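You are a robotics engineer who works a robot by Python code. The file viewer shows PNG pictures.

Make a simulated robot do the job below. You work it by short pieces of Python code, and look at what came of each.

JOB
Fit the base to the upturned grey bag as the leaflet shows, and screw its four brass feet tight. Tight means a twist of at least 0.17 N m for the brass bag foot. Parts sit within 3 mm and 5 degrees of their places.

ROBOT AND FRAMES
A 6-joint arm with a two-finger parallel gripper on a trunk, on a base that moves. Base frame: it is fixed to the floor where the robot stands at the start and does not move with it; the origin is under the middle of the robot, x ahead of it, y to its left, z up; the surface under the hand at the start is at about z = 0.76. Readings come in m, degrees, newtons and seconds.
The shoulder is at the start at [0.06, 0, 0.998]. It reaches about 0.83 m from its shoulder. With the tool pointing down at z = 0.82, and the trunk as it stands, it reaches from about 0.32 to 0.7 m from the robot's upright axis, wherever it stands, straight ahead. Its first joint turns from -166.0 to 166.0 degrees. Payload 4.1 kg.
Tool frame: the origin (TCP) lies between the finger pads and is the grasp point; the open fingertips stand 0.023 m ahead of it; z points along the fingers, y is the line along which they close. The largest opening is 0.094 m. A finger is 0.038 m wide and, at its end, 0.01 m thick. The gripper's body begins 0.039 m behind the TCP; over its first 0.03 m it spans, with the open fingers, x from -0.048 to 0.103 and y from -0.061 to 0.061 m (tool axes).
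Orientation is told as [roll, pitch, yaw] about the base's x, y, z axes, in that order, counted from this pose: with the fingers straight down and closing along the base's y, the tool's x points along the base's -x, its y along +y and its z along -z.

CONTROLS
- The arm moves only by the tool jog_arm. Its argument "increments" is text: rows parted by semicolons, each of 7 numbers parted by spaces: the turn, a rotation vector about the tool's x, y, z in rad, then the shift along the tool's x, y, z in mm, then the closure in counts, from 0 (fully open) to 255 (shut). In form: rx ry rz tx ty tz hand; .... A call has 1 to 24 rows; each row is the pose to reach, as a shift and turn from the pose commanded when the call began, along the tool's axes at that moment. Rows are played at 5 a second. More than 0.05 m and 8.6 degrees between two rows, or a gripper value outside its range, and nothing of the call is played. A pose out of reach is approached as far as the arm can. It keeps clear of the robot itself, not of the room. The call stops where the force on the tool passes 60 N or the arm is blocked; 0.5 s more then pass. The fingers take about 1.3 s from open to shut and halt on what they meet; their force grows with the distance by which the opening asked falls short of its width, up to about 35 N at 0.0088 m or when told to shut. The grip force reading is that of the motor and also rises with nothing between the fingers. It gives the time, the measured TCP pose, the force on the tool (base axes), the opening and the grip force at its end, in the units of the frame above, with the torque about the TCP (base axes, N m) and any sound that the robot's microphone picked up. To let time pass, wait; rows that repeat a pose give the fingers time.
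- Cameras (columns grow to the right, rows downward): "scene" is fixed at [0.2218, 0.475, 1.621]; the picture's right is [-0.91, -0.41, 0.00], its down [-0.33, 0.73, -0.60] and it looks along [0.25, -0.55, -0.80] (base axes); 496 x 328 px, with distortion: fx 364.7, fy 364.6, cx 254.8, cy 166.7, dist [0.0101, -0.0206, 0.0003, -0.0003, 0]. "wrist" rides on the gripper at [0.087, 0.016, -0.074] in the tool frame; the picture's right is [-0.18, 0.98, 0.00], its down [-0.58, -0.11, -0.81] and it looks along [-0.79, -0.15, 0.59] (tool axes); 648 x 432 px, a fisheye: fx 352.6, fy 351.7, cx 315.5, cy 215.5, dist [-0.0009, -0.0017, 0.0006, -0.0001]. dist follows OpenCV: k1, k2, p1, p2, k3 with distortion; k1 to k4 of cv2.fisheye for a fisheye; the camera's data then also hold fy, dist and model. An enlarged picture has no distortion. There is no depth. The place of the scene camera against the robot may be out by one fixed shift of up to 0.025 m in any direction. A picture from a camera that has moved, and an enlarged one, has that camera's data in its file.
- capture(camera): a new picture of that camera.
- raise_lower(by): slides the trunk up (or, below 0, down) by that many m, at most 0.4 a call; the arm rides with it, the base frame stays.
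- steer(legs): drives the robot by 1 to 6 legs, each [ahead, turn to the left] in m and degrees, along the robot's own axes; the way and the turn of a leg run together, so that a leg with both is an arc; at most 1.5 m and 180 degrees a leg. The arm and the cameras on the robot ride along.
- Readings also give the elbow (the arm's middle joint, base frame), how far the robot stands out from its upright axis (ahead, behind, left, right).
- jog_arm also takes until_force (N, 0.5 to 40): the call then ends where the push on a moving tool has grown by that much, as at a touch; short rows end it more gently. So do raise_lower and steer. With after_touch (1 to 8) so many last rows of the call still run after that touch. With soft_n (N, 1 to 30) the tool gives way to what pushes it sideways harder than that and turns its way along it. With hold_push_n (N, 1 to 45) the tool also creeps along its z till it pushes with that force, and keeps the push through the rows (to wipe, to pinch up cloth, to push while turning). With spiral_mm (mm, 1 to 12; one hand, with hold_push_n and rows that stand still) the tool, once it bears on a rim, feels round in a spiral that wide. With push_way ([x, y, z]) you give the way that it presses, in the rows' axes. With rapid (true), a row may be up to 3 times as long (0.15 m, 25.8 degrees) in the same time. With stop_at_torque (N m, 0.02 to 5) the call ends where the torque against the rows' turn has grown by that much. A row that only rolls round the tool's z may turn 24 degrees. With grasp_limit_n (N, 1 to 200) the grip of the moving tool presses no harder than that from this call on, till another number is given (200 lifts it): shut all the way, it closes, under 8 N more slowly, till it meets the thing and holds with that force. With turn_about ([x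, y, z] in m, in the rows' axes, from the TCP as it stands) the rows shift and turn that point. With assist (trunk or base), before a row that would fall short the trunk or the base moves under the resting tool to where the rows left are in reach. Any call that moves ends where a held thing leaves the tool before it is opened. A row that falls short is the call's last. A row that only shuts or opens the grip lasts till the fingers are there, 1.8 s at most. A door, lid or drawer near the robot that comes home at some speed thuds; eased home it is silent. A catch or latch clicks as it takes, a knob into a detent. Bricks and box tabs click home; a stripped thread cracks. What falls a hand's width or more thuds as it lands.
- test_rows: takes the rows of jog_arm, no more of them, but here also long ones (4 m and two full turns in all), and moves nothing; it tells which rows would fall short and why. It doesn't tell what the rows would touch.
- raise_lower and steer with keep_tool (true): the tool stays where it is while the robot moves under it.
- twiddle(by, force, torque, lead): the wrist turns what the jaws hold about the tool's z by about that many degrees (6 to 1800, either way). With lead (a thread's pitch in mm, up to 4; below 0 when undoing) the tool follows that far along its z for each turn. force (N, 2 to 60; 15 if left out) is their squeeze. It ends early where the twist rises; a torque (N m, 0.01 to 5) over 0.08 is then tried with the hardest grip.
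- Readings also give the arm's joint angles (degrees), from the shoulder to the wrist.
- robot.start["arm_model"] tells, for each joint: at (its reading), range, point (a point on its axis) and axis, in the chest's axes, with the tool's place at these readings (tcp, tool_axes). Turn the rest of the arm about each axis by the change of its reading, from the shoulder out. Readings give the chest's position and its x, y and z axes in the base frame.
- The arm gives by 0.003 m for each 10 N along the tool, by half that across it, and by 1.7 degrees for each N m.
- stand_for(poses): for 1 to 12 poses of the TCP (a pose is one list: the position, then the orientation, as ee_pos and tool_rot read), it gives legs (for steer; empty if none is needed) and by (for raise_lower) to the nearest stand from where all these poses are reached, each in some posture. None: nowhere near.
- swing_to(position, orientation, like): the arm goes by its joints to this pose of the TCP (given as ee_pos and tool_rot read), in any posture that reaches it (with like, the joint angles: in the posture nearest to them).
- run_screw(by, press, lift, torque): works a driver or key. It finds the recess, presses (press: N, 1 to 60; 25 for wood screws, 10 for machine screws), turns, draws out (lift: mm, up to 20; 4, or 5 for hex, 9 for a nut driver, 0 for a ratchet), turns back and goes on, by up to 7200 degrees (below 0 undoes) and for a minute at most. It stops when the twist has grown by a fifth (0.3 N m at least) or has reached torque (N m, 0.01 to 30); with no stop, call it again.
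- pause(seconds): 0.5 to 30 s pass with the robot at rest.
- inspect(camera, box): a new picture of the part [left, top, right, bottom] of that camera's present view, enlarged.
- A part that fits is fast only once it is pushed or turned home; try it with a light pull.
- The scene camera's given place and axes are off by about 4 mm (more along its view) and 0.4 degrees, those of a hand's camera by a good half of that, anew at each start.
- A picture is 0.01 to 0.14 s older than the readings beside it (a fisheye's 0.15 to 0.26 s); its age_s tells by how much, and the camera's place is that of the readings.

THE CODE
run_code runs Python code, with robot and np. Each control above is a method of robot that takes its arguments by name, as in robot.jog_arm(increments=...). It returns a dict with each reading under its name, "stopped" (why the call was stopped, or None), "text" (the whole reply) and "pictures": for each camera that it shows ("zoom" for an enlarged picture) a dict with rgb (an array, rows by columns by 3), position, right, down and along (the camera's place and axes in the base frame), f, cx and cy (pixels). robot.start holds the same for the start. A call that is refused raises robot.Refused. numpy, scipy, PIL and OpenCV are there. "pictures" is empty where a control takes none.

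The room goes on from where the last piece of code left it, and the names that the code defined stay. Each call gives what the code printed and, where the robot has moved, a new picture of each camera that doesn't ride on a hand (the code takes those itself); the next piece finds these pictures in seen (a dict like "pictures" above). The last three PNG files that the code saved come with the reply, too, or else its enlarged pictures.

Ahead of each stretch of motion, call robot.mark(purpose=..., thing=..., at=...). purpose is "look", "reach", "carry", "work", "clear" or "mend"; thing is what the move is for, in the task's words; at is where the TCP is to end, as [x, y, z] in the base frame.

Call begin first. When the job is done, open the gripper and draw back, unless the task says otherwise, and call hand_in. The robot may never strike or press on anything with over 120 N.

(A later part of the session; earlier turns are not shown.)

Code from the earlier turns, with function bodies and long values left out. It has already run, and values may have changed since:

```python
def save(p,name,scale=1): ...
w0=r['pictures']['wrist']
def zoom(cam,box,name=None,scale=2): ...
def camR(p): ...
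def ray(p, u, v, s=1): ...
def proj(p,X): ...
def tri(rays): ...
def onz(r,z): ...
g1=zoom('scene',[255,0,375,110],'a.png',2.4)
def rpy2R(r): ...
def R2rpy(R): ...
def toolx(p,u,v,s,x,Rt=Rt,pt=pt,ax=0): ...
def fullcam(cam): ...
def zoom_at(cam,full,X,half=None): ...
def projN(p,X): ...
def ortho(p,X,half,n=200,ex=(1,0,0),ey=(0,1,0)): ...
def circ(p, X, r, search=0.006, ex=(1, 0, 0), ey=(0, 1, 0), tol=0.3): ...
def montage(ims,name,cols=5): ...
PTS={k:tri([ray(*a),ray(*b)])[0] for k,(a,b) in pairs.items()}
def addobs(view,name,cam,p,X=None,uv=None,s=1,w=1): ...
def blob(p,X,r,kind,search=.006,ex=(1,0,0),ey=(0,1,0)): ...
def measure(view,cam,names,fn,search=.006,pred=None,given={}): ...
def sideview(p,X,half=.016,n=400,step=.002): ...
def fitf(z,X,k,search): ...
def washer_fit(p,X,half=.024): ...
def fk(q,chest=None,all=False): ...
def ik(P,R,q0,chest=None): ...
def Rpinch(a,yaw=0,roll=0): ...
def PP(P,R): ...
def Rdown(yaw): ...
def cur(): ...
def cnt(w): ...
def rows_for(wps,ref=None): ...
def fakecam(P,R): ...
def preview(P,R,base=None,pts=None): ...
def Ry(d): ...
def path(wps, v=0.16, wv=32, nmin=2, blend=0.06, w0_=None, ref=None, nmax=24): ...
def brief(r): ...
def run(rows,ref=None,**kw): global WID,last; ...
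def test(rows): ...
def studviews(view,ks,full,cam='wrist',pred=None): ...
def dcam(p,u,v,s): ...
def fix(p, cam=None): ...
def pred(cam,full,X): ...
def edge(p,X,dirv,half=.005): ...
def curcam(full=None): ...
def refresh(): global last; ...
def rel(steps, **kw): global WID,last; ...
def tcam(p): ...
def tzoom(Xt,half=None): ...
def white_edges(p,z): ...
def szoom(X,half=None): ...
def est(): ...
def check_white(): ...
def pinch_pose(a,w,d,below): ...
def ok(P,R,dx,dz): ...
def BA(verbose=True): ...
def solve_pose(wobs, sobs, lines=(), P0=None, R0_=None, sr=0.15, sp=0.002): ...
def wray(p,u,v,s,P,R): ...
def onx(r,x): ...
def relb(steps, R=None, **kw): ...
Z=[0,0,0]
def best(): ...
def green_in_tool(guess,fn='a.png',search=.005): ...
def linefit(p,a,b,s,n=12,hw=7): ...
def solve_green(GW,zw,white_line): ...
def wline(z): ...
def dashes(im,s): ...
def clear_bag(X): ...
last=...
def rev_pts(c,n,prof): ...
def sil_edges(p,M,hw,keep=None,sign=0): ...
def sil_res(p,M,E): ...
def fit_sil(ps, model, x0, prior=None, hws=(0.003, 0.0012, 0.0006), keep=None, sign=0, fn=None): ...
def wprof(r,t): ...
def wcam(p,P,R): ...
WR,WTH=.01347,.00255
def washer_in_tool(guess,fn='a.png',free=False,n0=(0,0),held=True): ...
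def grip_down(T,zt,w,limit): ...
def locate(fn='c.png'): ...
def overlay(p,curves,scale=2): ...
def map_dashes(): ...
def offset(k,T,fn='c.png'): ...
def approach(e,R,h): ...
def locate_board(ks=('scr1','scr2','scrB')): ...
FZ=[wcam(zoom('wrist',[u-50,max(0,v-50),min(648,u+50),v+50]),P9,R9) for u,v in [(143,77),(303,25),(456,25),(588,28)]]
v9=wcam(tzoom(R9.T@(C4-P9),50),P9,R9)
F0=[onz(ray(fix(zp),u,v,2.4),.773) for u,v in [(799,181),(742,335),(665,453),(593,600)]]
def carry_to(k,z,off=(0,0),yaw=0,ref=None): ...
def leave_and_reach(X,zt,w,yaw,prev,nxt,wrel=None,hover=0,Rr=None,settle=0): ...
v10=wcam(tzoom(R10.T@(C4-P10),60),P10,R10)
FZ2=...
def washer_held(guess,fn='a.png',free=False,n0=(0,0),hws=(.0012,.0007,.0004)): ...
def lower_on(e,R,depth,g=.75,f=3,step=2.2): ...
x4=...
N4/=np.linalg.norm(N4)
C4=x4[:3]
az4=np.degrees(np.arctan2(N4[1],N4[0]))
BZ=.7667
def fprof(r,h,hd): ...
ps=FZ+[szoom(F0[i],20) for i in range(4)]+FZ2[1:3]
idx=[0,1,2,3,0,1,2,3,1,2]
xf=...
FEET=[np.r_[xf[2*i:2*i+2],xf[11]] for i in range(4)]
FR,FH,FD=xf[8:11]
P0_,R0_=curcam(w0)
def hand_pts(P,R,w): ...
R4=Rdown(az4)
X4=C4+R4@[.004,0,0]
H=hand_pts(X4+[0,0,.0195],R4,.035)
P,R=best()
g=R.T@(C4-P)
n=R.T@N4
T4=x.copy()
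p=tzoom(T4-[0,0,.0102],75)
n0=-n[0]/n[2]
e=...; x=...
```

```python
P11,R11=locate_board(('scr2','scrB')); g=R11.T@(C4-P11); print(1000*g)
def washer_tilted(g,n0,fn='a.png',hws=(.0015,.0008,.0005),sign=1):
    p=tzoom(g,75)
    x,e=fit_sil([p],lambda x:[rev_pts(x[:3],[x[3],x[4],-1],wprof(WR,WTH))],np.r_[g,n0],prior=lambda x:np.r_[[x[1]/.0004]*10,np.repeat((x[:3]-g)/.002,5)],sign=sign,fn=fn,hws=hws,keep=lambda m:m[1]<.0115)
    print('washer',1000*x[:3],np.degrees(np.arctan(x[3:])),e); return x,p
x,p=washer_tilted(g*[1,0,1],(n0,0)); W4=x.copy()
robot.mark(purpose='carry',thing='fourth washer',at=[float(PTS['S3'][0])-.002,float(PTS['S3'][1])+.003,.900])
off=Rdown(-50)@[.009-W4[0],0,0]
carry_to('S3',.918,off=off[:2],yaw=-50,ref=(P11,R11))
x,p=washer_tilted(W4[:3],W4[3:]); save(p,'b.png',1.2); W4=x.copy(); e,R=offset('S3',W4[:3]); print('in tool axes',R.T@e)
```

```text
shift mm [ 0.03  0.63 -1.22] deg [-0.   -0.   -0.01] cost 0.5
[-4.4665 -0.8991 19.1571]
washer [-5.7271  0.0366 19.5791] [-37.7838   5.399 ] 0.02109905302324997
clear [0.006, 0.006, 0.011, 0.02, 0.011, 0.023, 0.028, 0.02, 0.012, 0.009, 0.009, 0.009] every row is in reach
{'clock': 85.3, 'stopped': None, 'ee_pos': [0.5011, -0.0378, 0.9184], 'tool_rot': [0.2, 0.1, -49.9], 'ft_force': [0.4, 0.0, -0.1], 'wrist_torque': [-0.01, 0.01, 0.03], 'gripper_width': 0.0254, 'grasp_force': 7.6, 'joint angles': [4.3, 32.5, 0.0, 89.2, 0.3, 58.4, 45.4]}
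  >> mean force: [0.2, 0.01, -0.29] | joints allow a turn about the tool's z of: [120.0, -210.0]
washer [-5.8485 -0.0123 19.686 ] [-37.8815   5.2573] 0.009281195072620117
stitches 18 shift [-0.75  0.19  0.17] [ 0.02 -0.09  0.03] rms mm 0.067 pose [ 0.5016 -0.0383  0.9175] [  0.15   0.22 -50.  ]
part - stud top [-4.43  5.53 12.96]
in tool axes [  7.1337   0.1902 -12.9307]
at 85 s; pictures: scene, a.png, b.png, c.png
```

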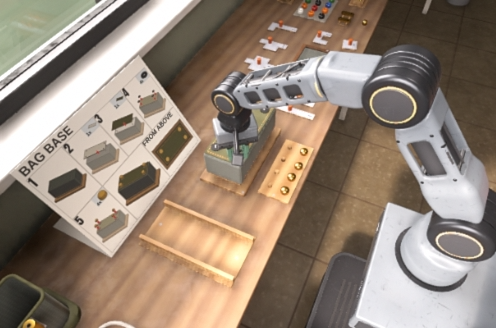

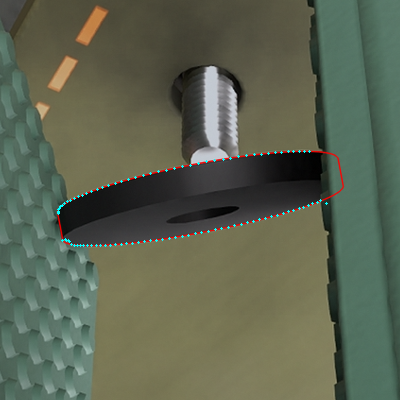

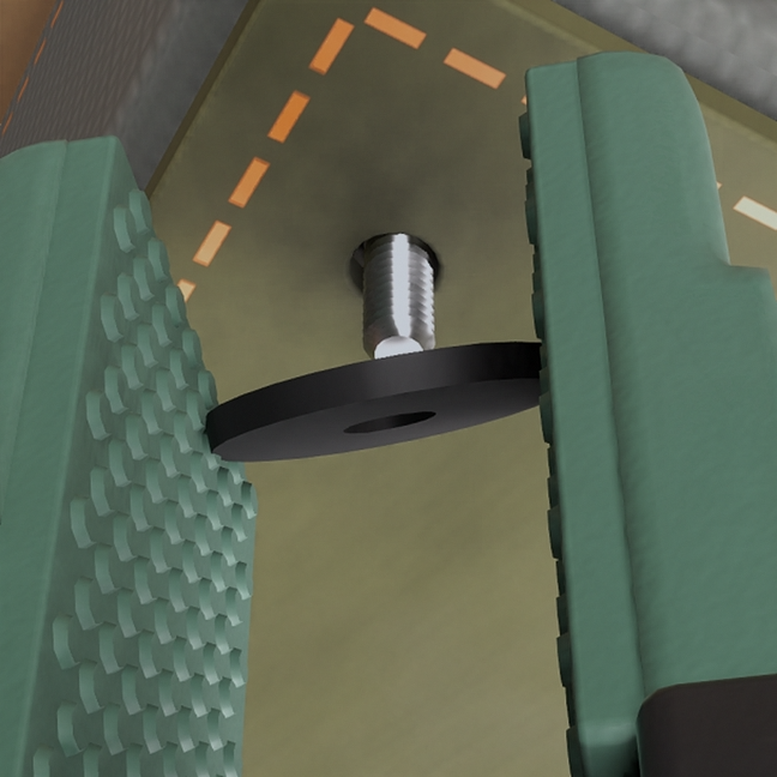

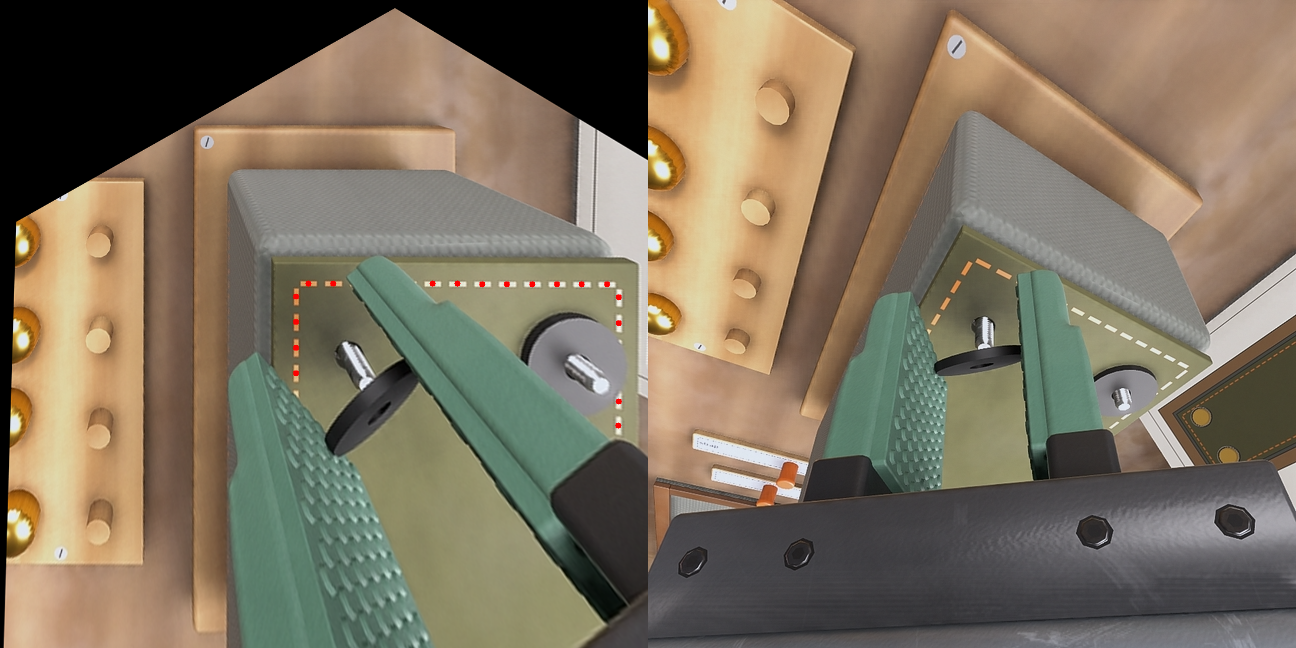

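```python
robot.mark(purpose='work',thing='fourth washer',at=[.5005,-.037,.906])
rel([(Z,[1.5,0,1.5],0),(Z,[1.7,0,3.2],0),(Z,[1.7,0,4.8],0),(Z,[1.7,0,6.4],0),(Z,[1.7,0,8],0),(Z,[1.7,0,8],0),(Z,[1.7,0,8],0)],until_force=12)
x,p=washer_tilted(W4[:3],(-.36,.05)); save(p,'b.png',1.2); e,R=offset('S3',x[:3],None); print('in tool axes',R.T@e)
```

```text
{'clock': 86.9, 'stopped': None, 'ee_pos': [0.4996, -0.037, 0.9119], 'tool_rot': [0.2, 0.0, -49.9], 'ft_force': [-1.8, 0.6, 3.3], 'wrist_torque': [-0.01, 0.02, -0.02], 'gripper_width': 0.0252, 'grasp_force': 7.1, 'joint angles': [4.1, 32.7, 0.0, 90.1, 0.2, 57.2, 45.7]}
  >> mean force: [-1.72, 0.78, 3.47] | joints allow a turn about the tool's z of: [120.0, -210.0]
washer [-6.8208  0.1429 20.9184] [-24.0269   8.766 ] 0.1575862077006166
stitches 16 shift [-0.85  0.16 -0.11] [-0.04 -0.05 -0.07] rms mm 0.050 pose [ 0.4993 -0.0363  0.9119] [  0.11   0.06 -50.11]
part - stud top [-5.95  6.87  6.07]
in tool axes [ 9.0902 -0.1455 -6.0588]
at 87 s; pictures: scene, a.png, b.png
```

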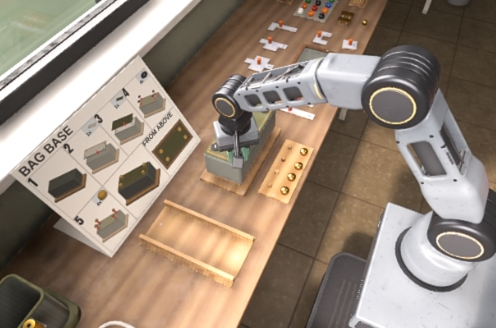

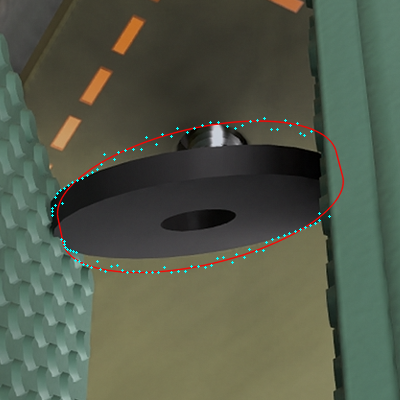

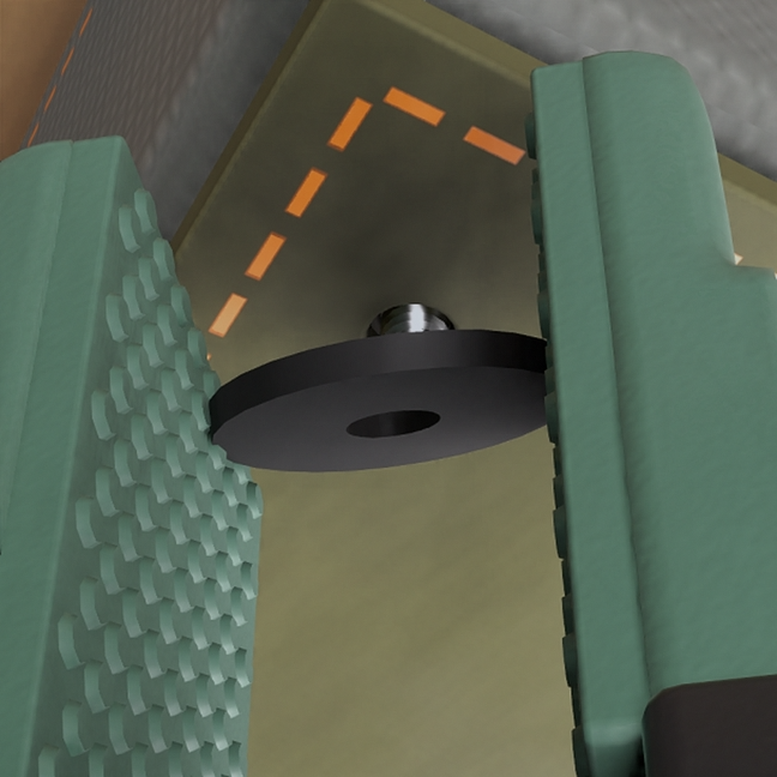

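```python
def washer_tilted(g,n0s,fn='a.png',hws=(.0012,.0007,.0004),sign=0):
    p=tzoom(g,75); best_=None
    def one(n0,fn): return fit_sil([p],lambda x:[rev_pts(x[:3],[x[3],x[4],-1],wprof(WR,WTH))],np.r_[g,n0],prior=lambda x:np.r_[[x[1]/.0004]*10,np.repeat((x[:3]-g)/.002,3)],sign=sign,fn=fn,hws=hws,keep=lambda m:m[1]<.0115)
    rs=[(one(n0,None)[1],i) for i,n0 in enumerate(n0s)]; x,e=one(n0s[min(rs)[1]],fn)
    print('washer',1000*x[:3],np.degrees(np.arctan(x[3:])),e); return x,p
x,p=washer_tilted(W4[:3],[(-.65,.07),(-.55,.05)]); e,R=offset('S3',x[:3],None); print('in tool axes',R.T@e); W4=x.copy()
if abs(x[2]-.0197)<.0012:
    d=e[2]-1.3-.8
    rel([(Z,[0,0,d*f],0) for f in(.2,.4,.6,.8,1,1,1)],until_force=10)
    x,p=washer_tilted(W4[:3],[(-.3,.03),(-.2,.03),(-.1,.02),(0,0)]); save(p,'b.png',1.2); e,R=offset('S3',x[:3],None); print('in tool axes',R.T@e)
```

```text
washer [-5.4743 -0.0406 19.1346] [-30.3514   2.4635] 0.010150281305901733
stitches 16 shift [-0.85  0.14 -0.12] [-0.03 -0.05 -0.05] rms mm 0.052 pose [ 0.4993 -0.0363  0.9119] [  0.11   0.06 -50.09]
part - stud top [-6.95  7.76  7.84]
in tool axes [10.422  -0.3351 -7.8316]
{'clock': 88.5, 'stopped': None, 'ee_pos': [0.5, -0.0353, 0.9064], 'tool_rot': [0.3, 0.0, -49.9], 'ft_force': [-0.7, 1.4, 2.2], 'wrist_torque': [-0.01, -0.01, -0.01], 'gripper_width': 0.0254, 'grasp_force': 7.1, 'joint angles': [4.2, 33.1, 0.0, 90.4, 0.3, 56.5, 45.6]}
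  >> mean force: [-0.77, 1.34, 3.08] | joints allow a turn about the tool's z of: [120.0, -210.0]
washer [-4.9088 -0.0213 18.3247] [-10.6075  -0.1918] 0.012505067543894348
stitches 15 shift [-1.02  1.25  0.4 ] [-0.08 -0.02 -0.1 ] rms mm 0.045 pose [ 0.4992 -0.0362  0.9069] [  0.1    0.07 -50.11]
part - stud top [-7.42  8.3   3.74]
in tool axes [11.1357 -0.3647 -3.7228]
at 89 s; pictures: scene, a.png, b.png
```

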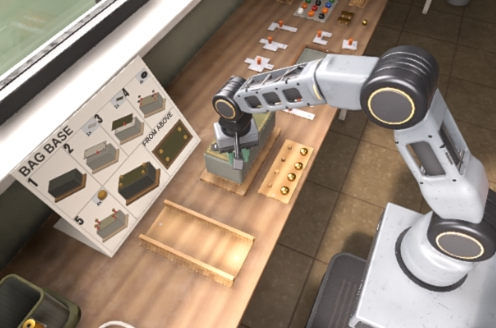

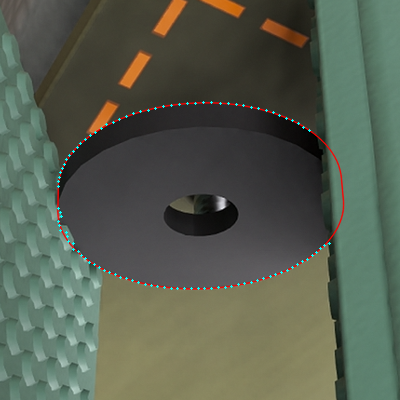

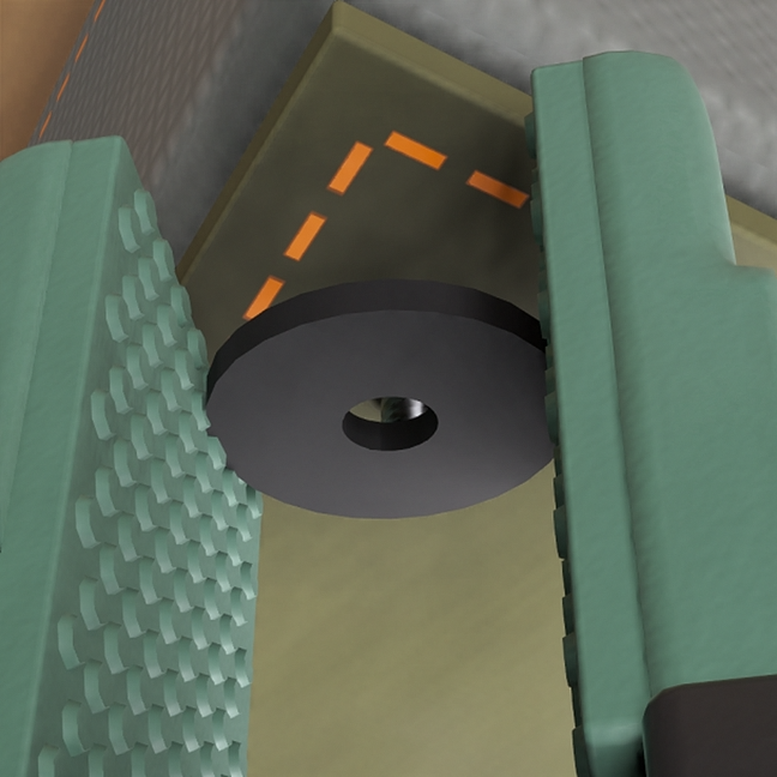

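```python
rel([(Z,[0,0,1],0),(Z,[0,0,2],0),(Z,[0,0,3],0),(Z,[0,0,3],0)],until_force=10)
robot.mark(purpose='carry',thing='fourth washer',at=[.5067,-.0447,.900])
rel([(Z,[-.3,0,-2.5],0),(Z,[-3,.1,-4.3],0),(Z,[-7.5,.3,-4.5],0),(Z,[-10.6,.35,-4.5],0),(Z,[-11.2,.35,-4.5],0),(Z,[-11.2,.35,-4.5],0),(Z,[-11.2,.35,-4.5],0)])
x,p=washer_tilted(x[:3],[(-.1,0),(0,0),(.1,0)]); save(p,'b.png',1.2); WX=x[:3].copy(); e,R=offset('S3',WX,None); print('in tool axes',R.T@e)
```

```text
{'clock': 89.5, 'stopped': None, 'ee_pos': [0.4997, -0.0374, 0.9036], 'tool_rot': [0.1, 0.1, -49.9], 'ft_force': [-1.1, 0.0, 3.6], 'wrist_torque': [-0.05, -0.02, -0.03], 'gripper_width': 0.0255, 'grasp_force': 7.6, 'joint angles': [4.1, 33.4, 0.0, 90.6, 0.2, 55.8, 45.6]}
  >> joints allow a turn about the tool's z of: [120.0, -210.0]
{'clock': 91.2, 'stopped': None, 'ee_pos': [0.5073, -0.0464, 0.9055], 'tool_rot': [0.0, 0.2, -50.0], 'ft_force': [0.2, 0.4, 0.2], 'wrist_torque': [0.01, -0.01, 0.02], 'gripper_width': 0.0257, 'grasp_force': 6.9, 'joint angles': [5.2, 34.6, 0.0, 88.1, 0.3, 57.4, 44.6]}
  >> mean force: [-0.07, -0.07, 0.06] | joints allow a turn about the tool's z of: [120.0, -210.0]
washer [-4.7106 -0.0274 17.6712] [ 9.7945 -0.1008] 0.021122978885509555
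stitches 18 shift [0.14 0.71 1.19] [ 0.   -0.01  0.01] rms mm 0.099 pose [ 0.5073 -0.0461  0.9052] [  0.18   0.21 -50.  ]
part - stud top [ 0.59 -1.44  2.65]
in tool axes [-1.4715 -0.4653 -2.6521]
at 91 s; pictures: scene, a.png, b.png
```

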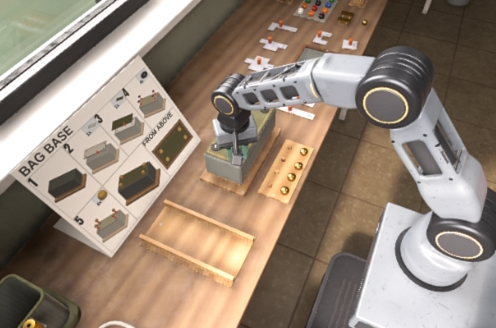

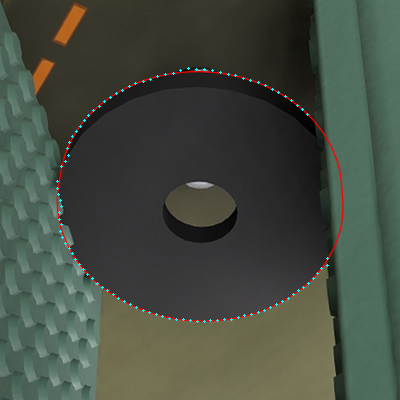

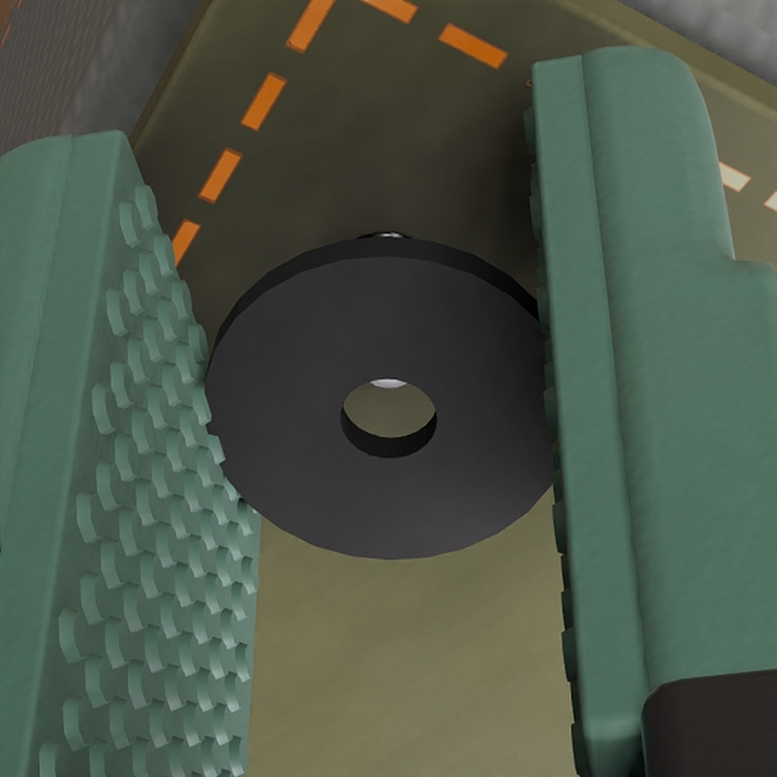

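```python
rel([(Z,[1.1,.4,0],0)]+[(Z,[1.1,.4,d],0) for d in(.8,2,3.2,4.4,5.4,5.4,5.4)],until_force=6)
p=tzoom(WX,75); save(p,'b.png',1.2); e,R=offset('S3',WX,None); print('in tool axes',R.T@e)
```

```text
{'clock': 92.9, 'stopped': None, 'ee_pos': [0.5068, -0.0446, 0.9016], 'tool_rot': [0.0, 0.2, -50.0], 'ft_force': [-0.6, 0.4, 0.6], 'wrist_torque': [0.0, 0.03, -0.04], 'gripper_width': 0.0257, 'grasp_force': 7.1, 'joint angles': [5.0, 34.9, 0.0, 88.5, 0.3, 56.7, 44.8]}
  >> mean force: [0.08, -0.09, -0.01] | joints allow a turn about the tool's z of: [120.0, -210.0]
stitches 16 shift [-0.73  0.47  0.13] [ 0.01 -0.19 -0.07] rms mm 0.027 pose [ 0.5066 -0.0443  0.9004] [  0.18   0.12 -49.99]
part - stud top [-0.09  0.37 -2.19]
in tool axes [0.3343 0.1628 2.195 ]
at 93 s; pictures: scene, b.png
```

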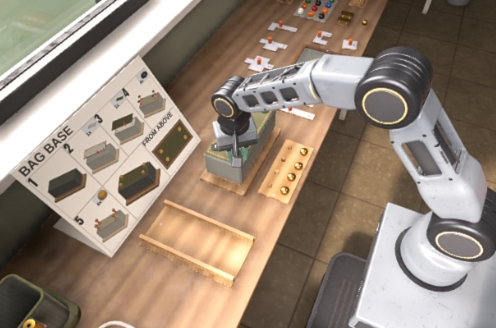

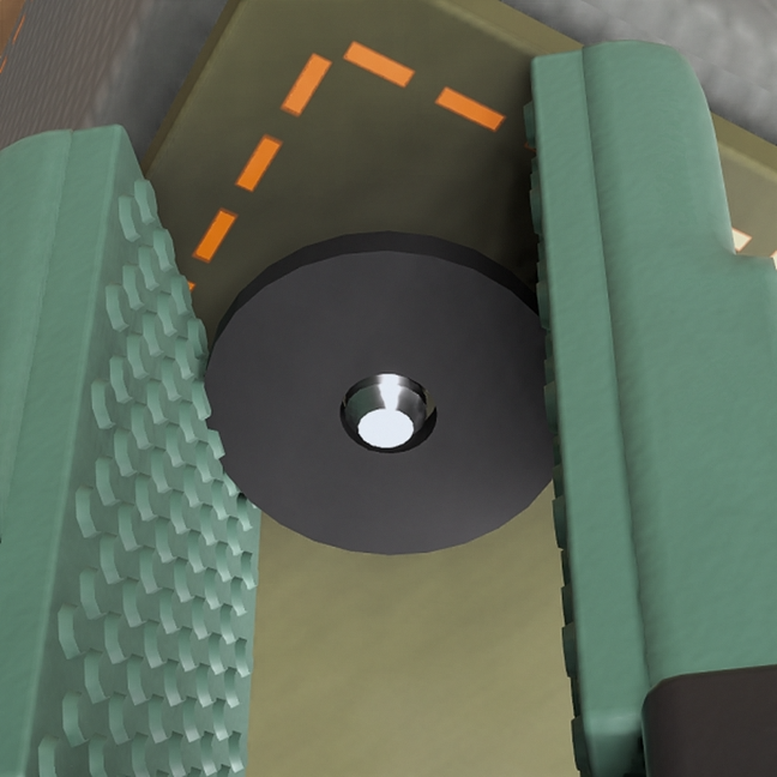

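```python
def foot_in_tool(g,fn='a.png',held=False,hws=(.002,.001,.0005)):
    p=tzoom(g-[0,0,.006],80)
    x,e=fit_sil([p],lambda x:[rev_pts(x,[0,0,-1],fprof(FR,FH,FD))],g,prior=lambda x:np.repeat((x-g)/.001,4),keep=(lambda m:m[1]<.0105) if held else None,fn=fn,hws=hws)
    print('foot base in tool',(1000*x).round(2),'guess',(1000*g).round(2),'err',round(e,3)); return x,p
r=leave_and_reach(FEET[3],.0245,.034,0,'fourth washer','first brass foot',hover=.005,settle=2)
save(fullcam('wrist'),'b.png',1.5); s7=fix(zoom('scene',[190,90,290,180],'c.png',2))
PB,RB=locate_board(('scrB',)); x,p=foot_in_tool(RB.T@(FEET[3]-PB))
```

```text
{'clock': 93.7, 'stopped': None, 'ee_pos': [0.5071, -0.045, 0.9016], 'tool_rot': [0.0, 0.2, -50.0], 'ft_force': [-0.1, 0.0, -0.5], 'wrist_torque': [-0.02, 0.0, -0.03], 'gripper_width': 0.0344, 'grasp_force': 0.1, 'joint angles': [5.0, 34.9, 0.0, 88.4, 0.3, 56.7, 44.7]}
  >> mean force: [-0.07, -0.25, 0.04] | joints allow a turn about the tool's z of: [120.0, -210.0]
stitches 16 shift [-0.74  0.37  0.2 ] [-0.   -0.16 -0.11] rms mm 0.056 pose [ 0.5069 -0.0447  0.9004] [  0.14   0.12 -50.02]
clear [0.0, 0.016, 0.028, 0.03, 0.03, 0.03, 0.03, 0.029, 0.028, 0.028, 0.038, 0.058, 0.06, 0.061, 0.061, 0.061, 0.061, 0.061, 0.061, 0.061, 0.061, 0.061] every row is in reach
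{'clock': 98.2, 'stopped': None, 'ee_pos': [0.3736, -0.0625, 0.7966], 'tool_rot': [0.0, 0.1, 0.0], 'ft_force': [-0.5, -0.6, -0.3], 'wrist_torque': [-0.02, -0.02, -0.05], 'gripper_width': 0.0344, 'grasp_force': 0.1, 'joint angles': [9.4, 29.6, 0.0, 121.5, -0.1, 29.0, -9.4]}
  >> mean force: [0.43, -0.03, -0.36] | joints allow a turn about the tool's z of: [180.0, -160.0]
shift mm [-2.41  8.69 -2.37] deg [0.01 0.03 0.1 ] cost 22.4
foot base in tool [-4.98 -9.29 29.94] guess [-2.78 -8.73 27.6 ] err 0.187
at 98 s; pictures: scene, b.png, c.png, a.png
```

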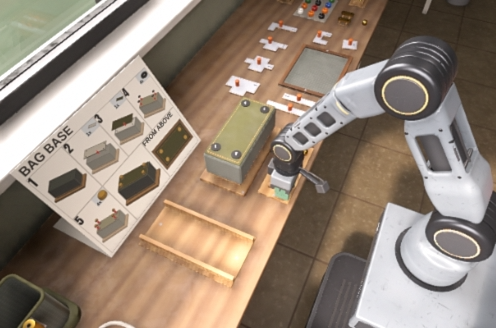

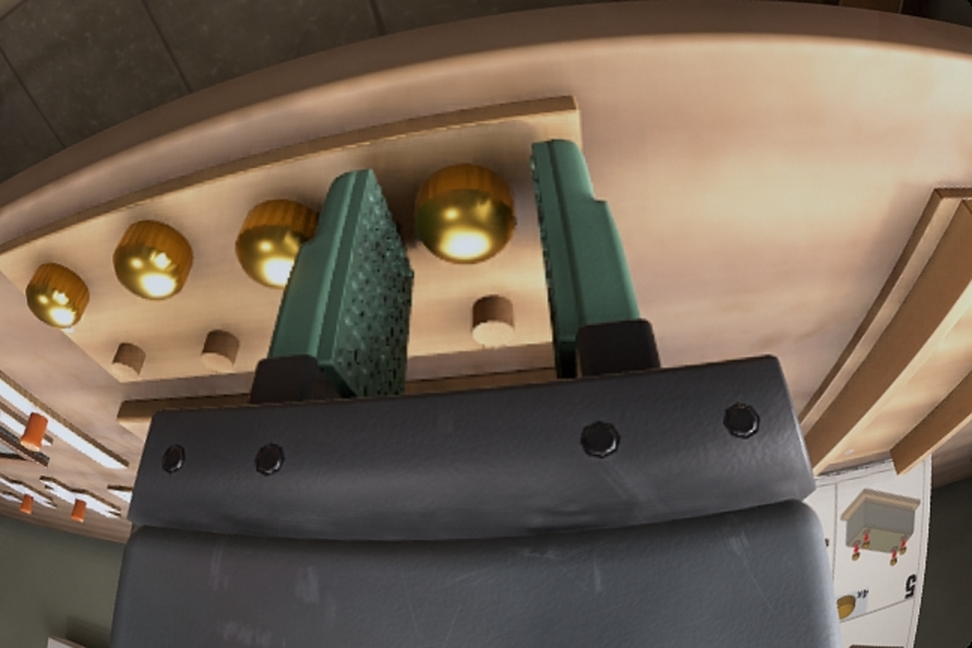

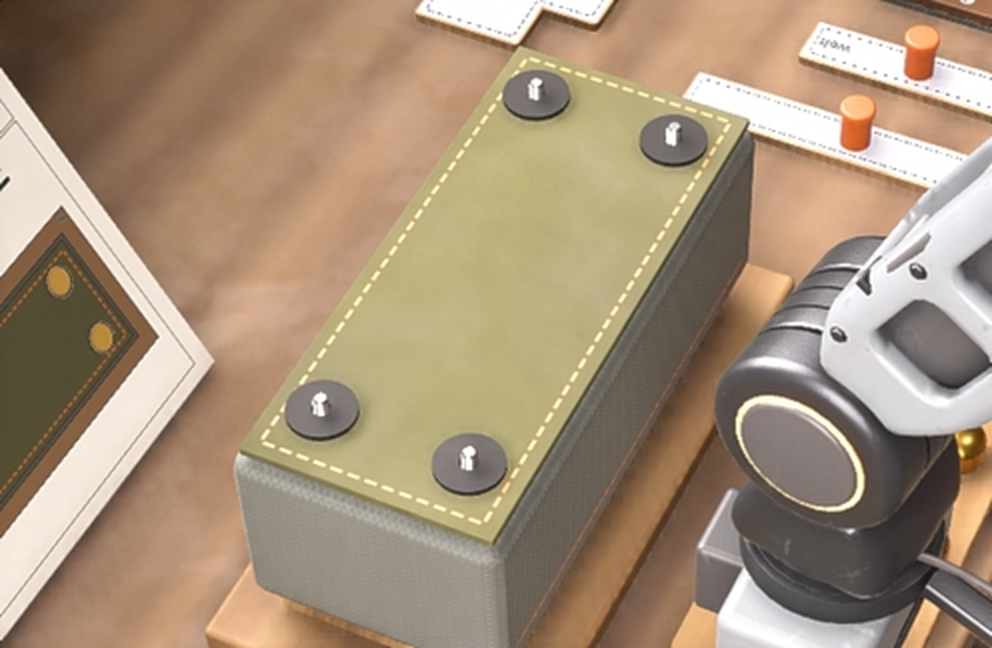

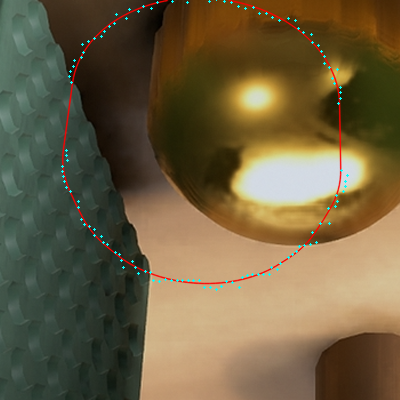

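```python
P,R=best(); T=[R.T@(f-P) for f in FEET]; idx=[0,1,3]; ps=[tzoom(T[i]-[0,0,.006],70 if i==3 else 45) for i in idx]; up=R.T@[0,0,1.]
def fprof2(q): return [(q[0],0),(q[0],q[1]),(.0105,q[2]),(.009,q[3]),(.007,q[4]),(.0045,q[4]+.0011)]
q0=np.array([.012,.0085,.0115,.0133,.0146])
x,e=fit_sil(ps,lambda x:[rev_pts(T[i]+x[:3]+np.cross([0,0,x[3]],T[i]),up,fprof2(x[4:])) for i in idx],np.r_[0,0,0,0,q0],prior=lambda x:np.r_[x[:3]/.001,x[3]/.002,(x[4:]-q0)/.001],fn='a.png',hws=(.002,.001,.0005,.0004)); print(1000*x,e,1000*(T[3]+x[:3])); FQ=x[4:].copy(); TF=T[3]+x[:3]
save(ps[2],'b.png',1.3)
```

```text
[-0.2932 -0.0523 -0.0846  1.578  12.0716  9.4816 11.8879 13.066  14.2137] 0.06887936621240688 [-1.0463 -0.3133 29.5803]
at 98 s; pictures: a.png, b.png
```

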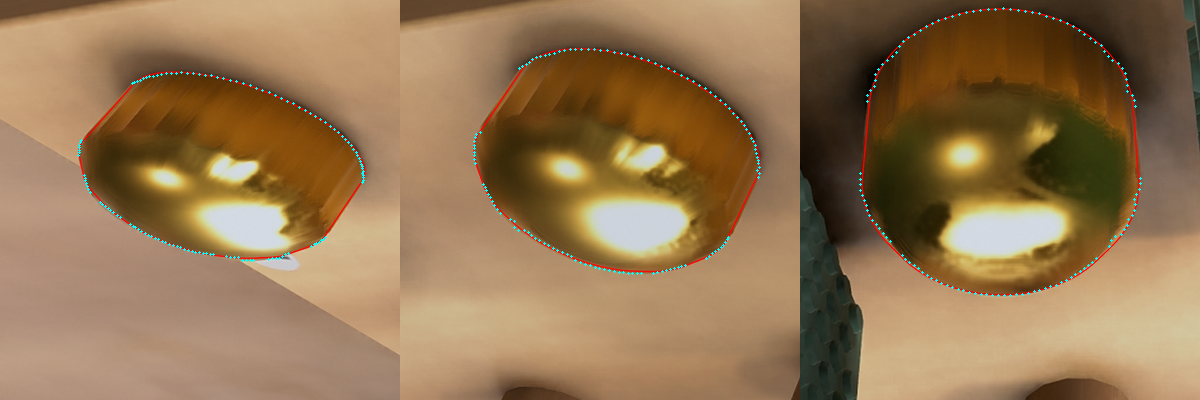

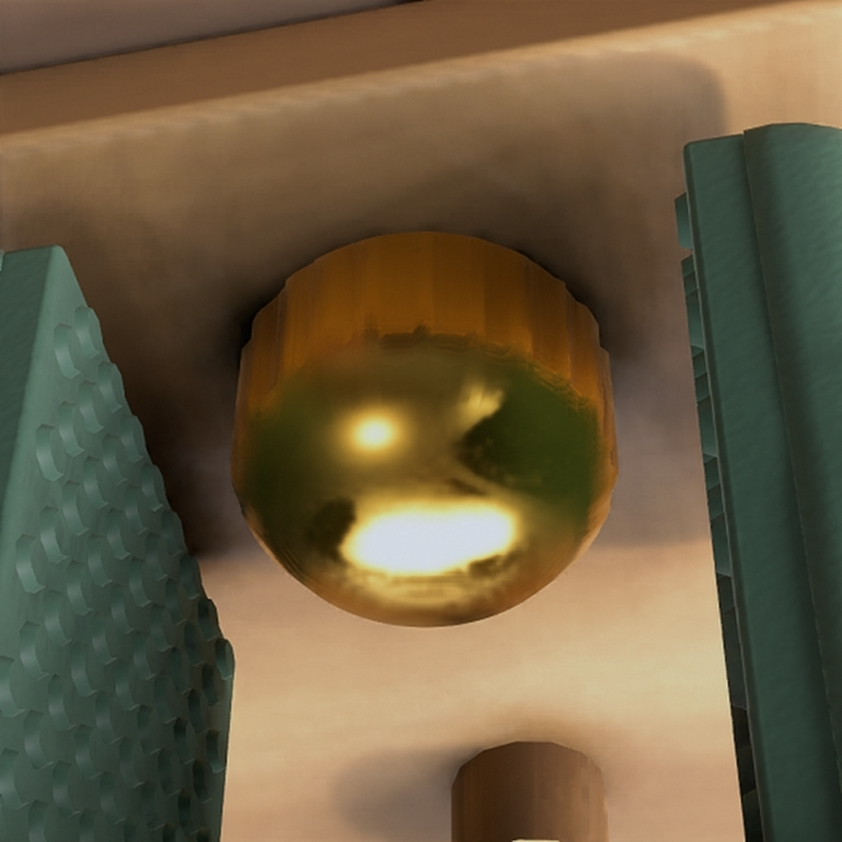

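```python
def foot_in_tool(g,fn='a.png',held=False,hws=(.0015,.0008,.0004),sg=.001):
    p=tzoom(g-[0,0,.006],80)
    x,e=fit_sil([p],lambda x:[rev_pts(x,[0,0,-1],fprof2(FQ))],g,prior=lambda x:np.repeat((x-g)/sg,4),keep=(lambda m:m[1]<.0105) if held else None,fn=fn,hws=hws)
    print('foot base in tool',(1000*x).round(2),'guess',(1000*g).round(2),'err',round(e,3)); return x,p
def grip_foot(T,zt=.0252,w=.034):
    d=1000*(T-np.array([0,0,zt]))*[.8,.8,1]
    return rel([(Z,d*[.8,.8,.5],w),(Z,d,w),(Z,d,0)],grasp_limit_n=15)
grip_foot(TF)
TF,p=foot_in_tool(np.array([0,0,.0252]),held=True)
P,R=best(); ref=(FEET[3]-R@TF,R); print(P,ref[0])
if .021<last['gripper_width']<.026:
    robot.mark(purpose='carry',thing='first brass foot',at=[float(PTS['S3'][0]),float(PTS['S3'][1]),.909])
    carry_to('S3',.916,off=(TF[0],0),ref=ref)
    TF,p=foot_in_tool(TF,held=True,sg=.002); e,R=offset('S3',TF)
```

```text
{'clock': 100.0, 'stopped': None, 'ee_pos': [0.3761, -0.0632, 0.7935], 'tool_rot': [0.0, 0.1, 0.0], 'ft_force': [-1.0, 1.1, -0.5], 'wrist_torque': [-0.01, 0.01, -0.03], 'gripper_width': 0.0235, 'grasp_force': 13.0, 'joint angles': [9.5, 30.4, 0.0, 121.1, -0.1, 28.6, -9.5]}
  >> joints allow a turn about the tool's z of: [180.0, -160.0]
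foot base in tool [ 0.33 -0.13 25.42] guess [ 0.   0.  25.2] err 0.051
[ 0.3764 -0.0635  0.793 ] [ 0.3751 -0.0628  0.7927]
clear [0.061, 0.057, 0.044, 0.039, 0.041, 0.026, 0.026, 0.027, 0.018, 0.01, 0.007, 0.007, 0.007] every row is in reach
{'clock': 102.7, 'stopped': None, 'ee_pos': [0.5086, -0.0482, 0.9156], 'tool_rot': [0.0, 0.1, 0.0], 'ft_force': [0.1, 0.3, -0.9], 'wrist_torque': [0.01, -0.02, 0.04], 'gripper_width': 0.0234, 'grasp_force': 13.0, 'joint angles': [5.3, 34.2, 0.0, 86.8, 0.0, 59.1, -5.3]}
  >> mean force: [0.01, -0.24, -0.56] | joints allow a turn about the tool's z of: [170.0, -160.0]
foot base in tool [ 0.41 -0.03 25.27] guess [ 0.33 -0.13 25.42] err 0.062
stitches 19 shift [-0.81  0.78 -0.04] [ 0.02 -0.07  0.06] rms mm 0.045 pose [ 0.5094 -0.048   0.9156] [-0.14  0.05  0.01]
part - stud top [-0.74  0.12  5.45]
at 103 s; pictures: scene, a.png, c.png
```

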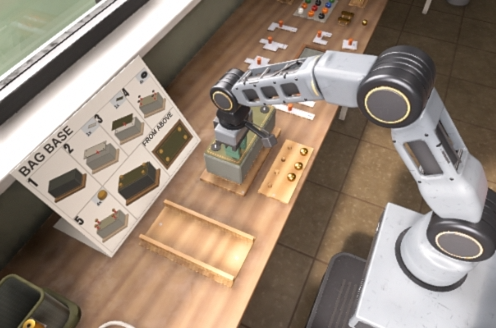

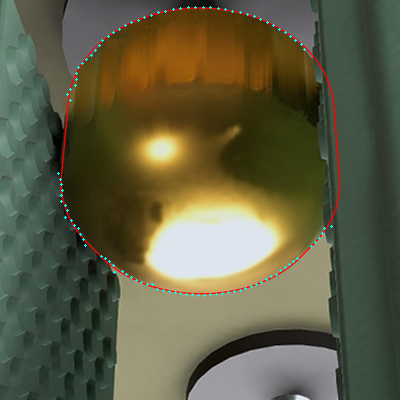

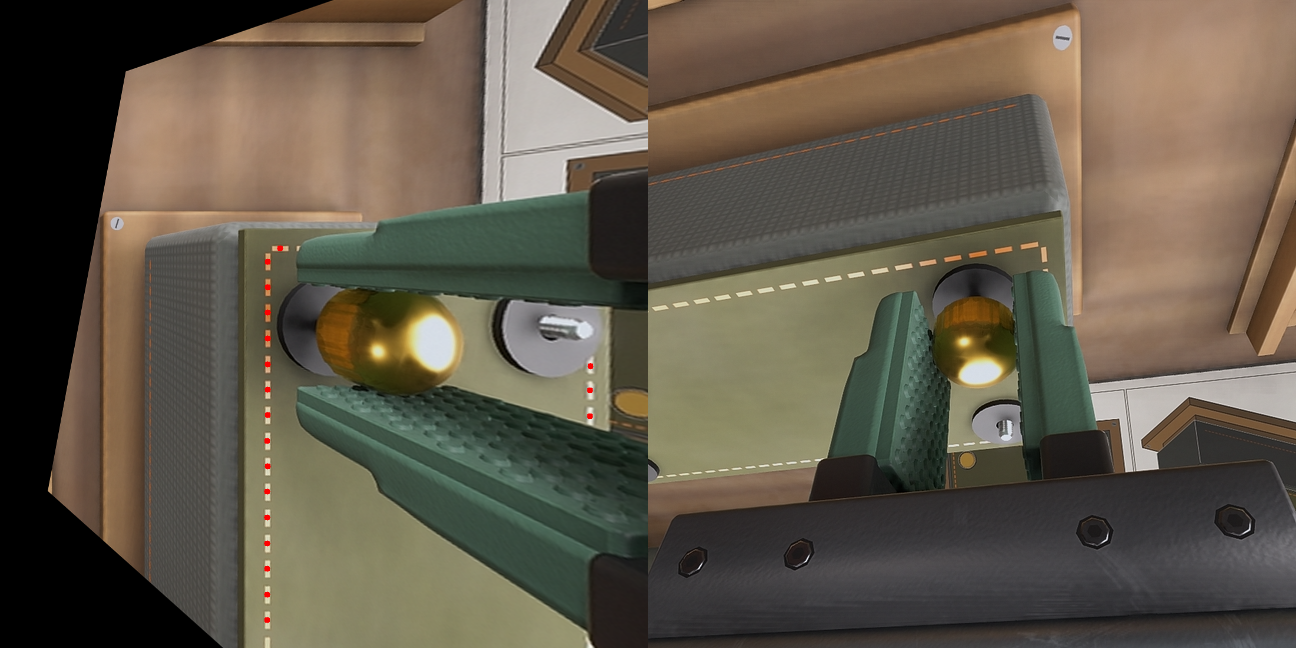

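```python
def seat(e,R,extra=5.):
    dx,dy=-.7*e[0],-.7*e[1]; h=e[2]
    zs=list(np.linspace(0,h-1,int(np.ceil((h-1)/1.8))+1)[1:])+list(np.arange(h-.2,h+extra,.7))
    return relb([(Z,[dx,dy,-z],0) for z in zs],R,until_force=3)
seat(e,R)
TF,p=foot_in_tool(TF,held=True,sg=.002); e,R=offset('S3',TF,None); save(p,'b.png',1.2)
```

```text
{'clock': 104.9, 'stopped': "stopped in row 9: the force on the tool changed by as much as was asked; the commanded pose now lies on the row's line, as far along as the tool got", 'ee_pos': [0.5112, -0.0477, 0.9091], 'tool_rot': [0.0, 0.1, 0.0], 'ft_force': [-0.4, 1.0, -0.9], 'wrist_torque': [0.0, 0.0, 0.01], 'gripper_width': 0.0234, 'grasp_force': 13.1, 'joint angles': [5.3, 35.0, 0.0, 86.8, 0.0, 58.3, -5.3]}
  >> joints allow a turn about the tool's z of: [170.0, -160.0] | stopped in row 9: the force on the tool changed by as much as was asked; the commanded pose now lies on the row's line, as far along as the tool got
foot base in tool [ 0.62 -0.05 25.53] guess [ 0.41 -0.03 25.27] err 0.071
stitches 19 shift [-0.93  0.34  1.44] [-0.01 -0.06  0.08] rms mm 0.085 pose [ 0.5105 -0.0481  0.9082] [-0.07  0.11  0.01]
part - stud top [ 0.12 -0.01 -2.22]
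at 105 s; pictures: scene, a.png, b.png
```

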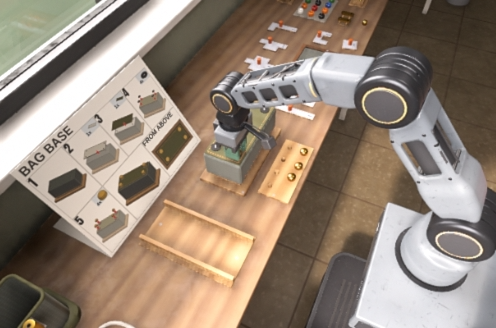

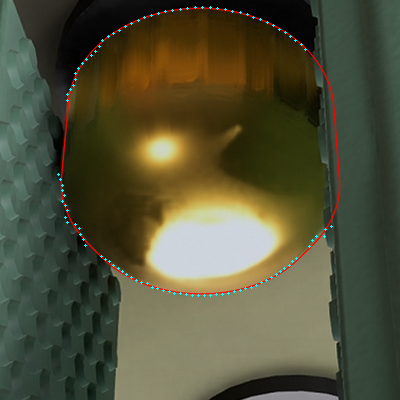

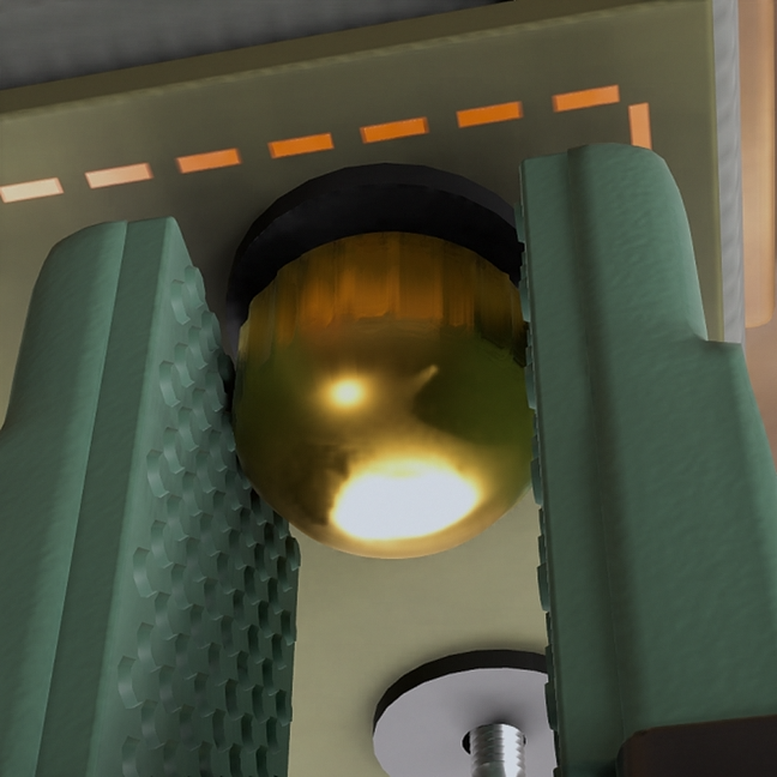

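```python
robot.mark(purpose='work',thing='first brass foot',at=[float(PTS['S3'][0]),float(PTS['S3'][1]),.904])
last=robot.twiddle(by=360,force=15,torque=.25,lead=1.0); brief(last); WID=last['gripper_width']
def foot_on(k,fn='a.png',h0=-.003):
    P,R=locate(None); S=PTS[k]; p=wcam(tzoom(R.T@(S+[0,0,.003]-P),80),P,R)
    x,e=fit_sil([p],lambda x:[rev_pts(S+x,[0,0,1],fprof2(FQ))],[0,0,h0],prior=lambda x:np.repeat(x[:2]/.0002,10),fn=fn,hws=(.002,.001,.0005))
    print('foot base - stud top',(1000*x).round(2),'err',round(e,3),'in tool',(1000*R.T@(S+x-P)).round(2)); save(p,'b.png',1.2); return x,R.T@(S+x-P)
foot_on('S3')
```

```text
{'clock': 122.4, 'stopped': None, 'ee_pos': [0.5096, -0.0473, 0.9072], 'tool_rot': [0.2, -0.2, -0.1], 'ft_force': [0.6, 0.0, -0.3], 'wrist_torque': [0.0, 0.0, -0.02], 'gripper_width': 0.0363, 'grasp_force': 0.0, 'joint angles': [5.4, 34.7, 0.0, 87.5, 0.3, 57.6, -5.5]}
  >> mean force: [-0.45, 0.03, -0.08] | fingers rolled: 360.0 | strokes: 4
stitches 21 shift [-0.14 -0.29  0.53] [-0.07 -0.08  0.03] rms mm 0.091 pose [ 0.5094 -0.0481  0.9073] [ 0.19 -0.28 -0.16]
foot base - stud top [ 0.03 -0.   -3.14] err 0.056 in tool [-0.28 -0.17 25.51]
at 122 s; pictures: scene, a.png, b.png
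```

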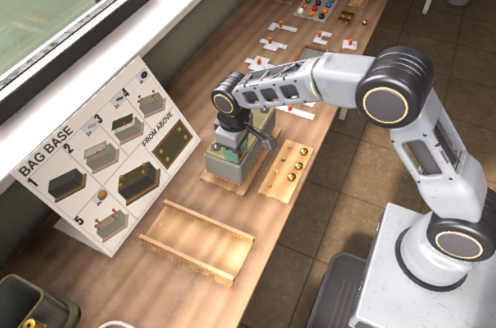

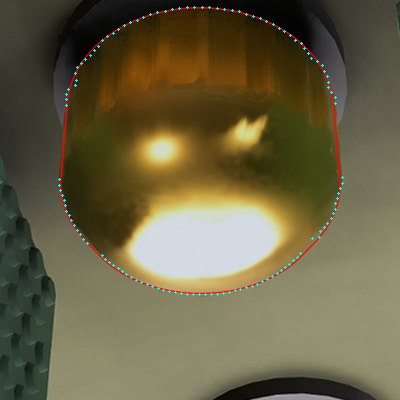

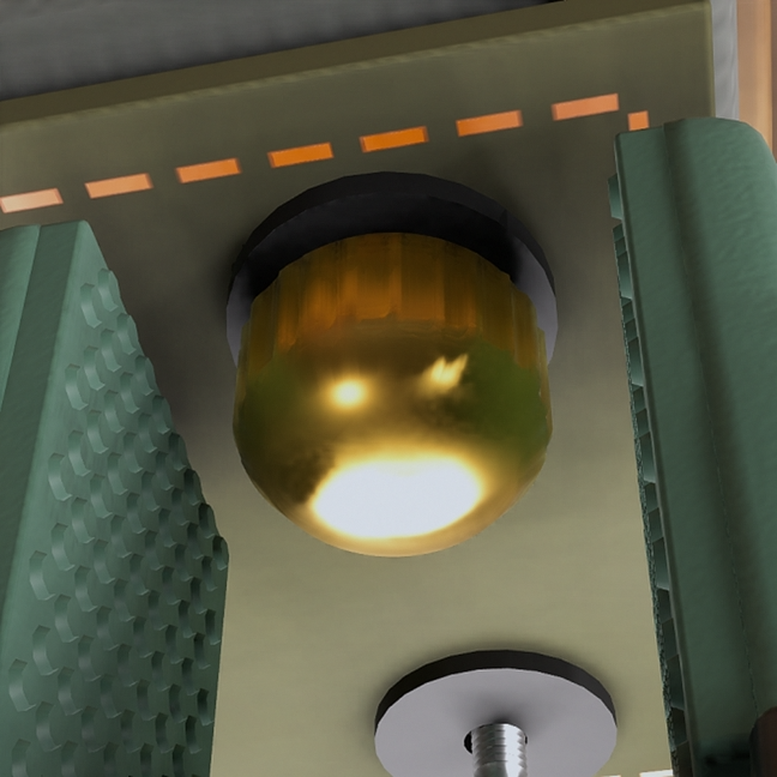

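```python
last=robot.twiddle(by=1620,force=15,torque=.25,lead=1.0); print(last['text']); WID=last['gripper_width']
foot_on('S3',h0=-.006)
```

```text
clock: 180.2
ee_pos: [0.5099, -0.0492, 0.9032]
tool_rot: [0.0, 0.4, 40.1]
ft_force: [0.4, -0.3, -0.2]
mean force: [0.0, 0.31, 0.36]
wrist_torque: [0.0, 0.01, 0.02]
gripper_width: 0.0366
grasp_force: 0.0
joint angles: [5.2, 35.2, 0.0, 87.4, -0.3, 57.7, -45.3]
elbow: [0.2079, -0.0185, 1.2331]
trunk travel left (down, up): [-0.428, 0.162]
robot x, y, heading: [-0.0603, 0.001, 0.0]
stands out: [0.622, 0.255, 0.276, 0.268]
chest position: [-0.0602, -0.0002, 0.9983]
chest axes: [[1.0, -0.0018, 0.0], [0.0018, 1.0, 0.0], [0.0, 0.0, 1.0]]
fingers rolled: 1099.0
strokes: 10
stopped: the twist at the wrist rose to the torque asked for
stitches 29 shift [ 0.66 -0.03 -0.72] [-0.06  0.01  0.08] rms mm 0.040 pose [ 0.509  -0.0486  0.9034] [-0.02  0.39 40.12]
foot base - stud top [ 0.11  0.16 -6.17] err 0.073 in tool [-1.14 -0.07 24.63]
at 180 s; pictures: scene, a.png, b.png
```

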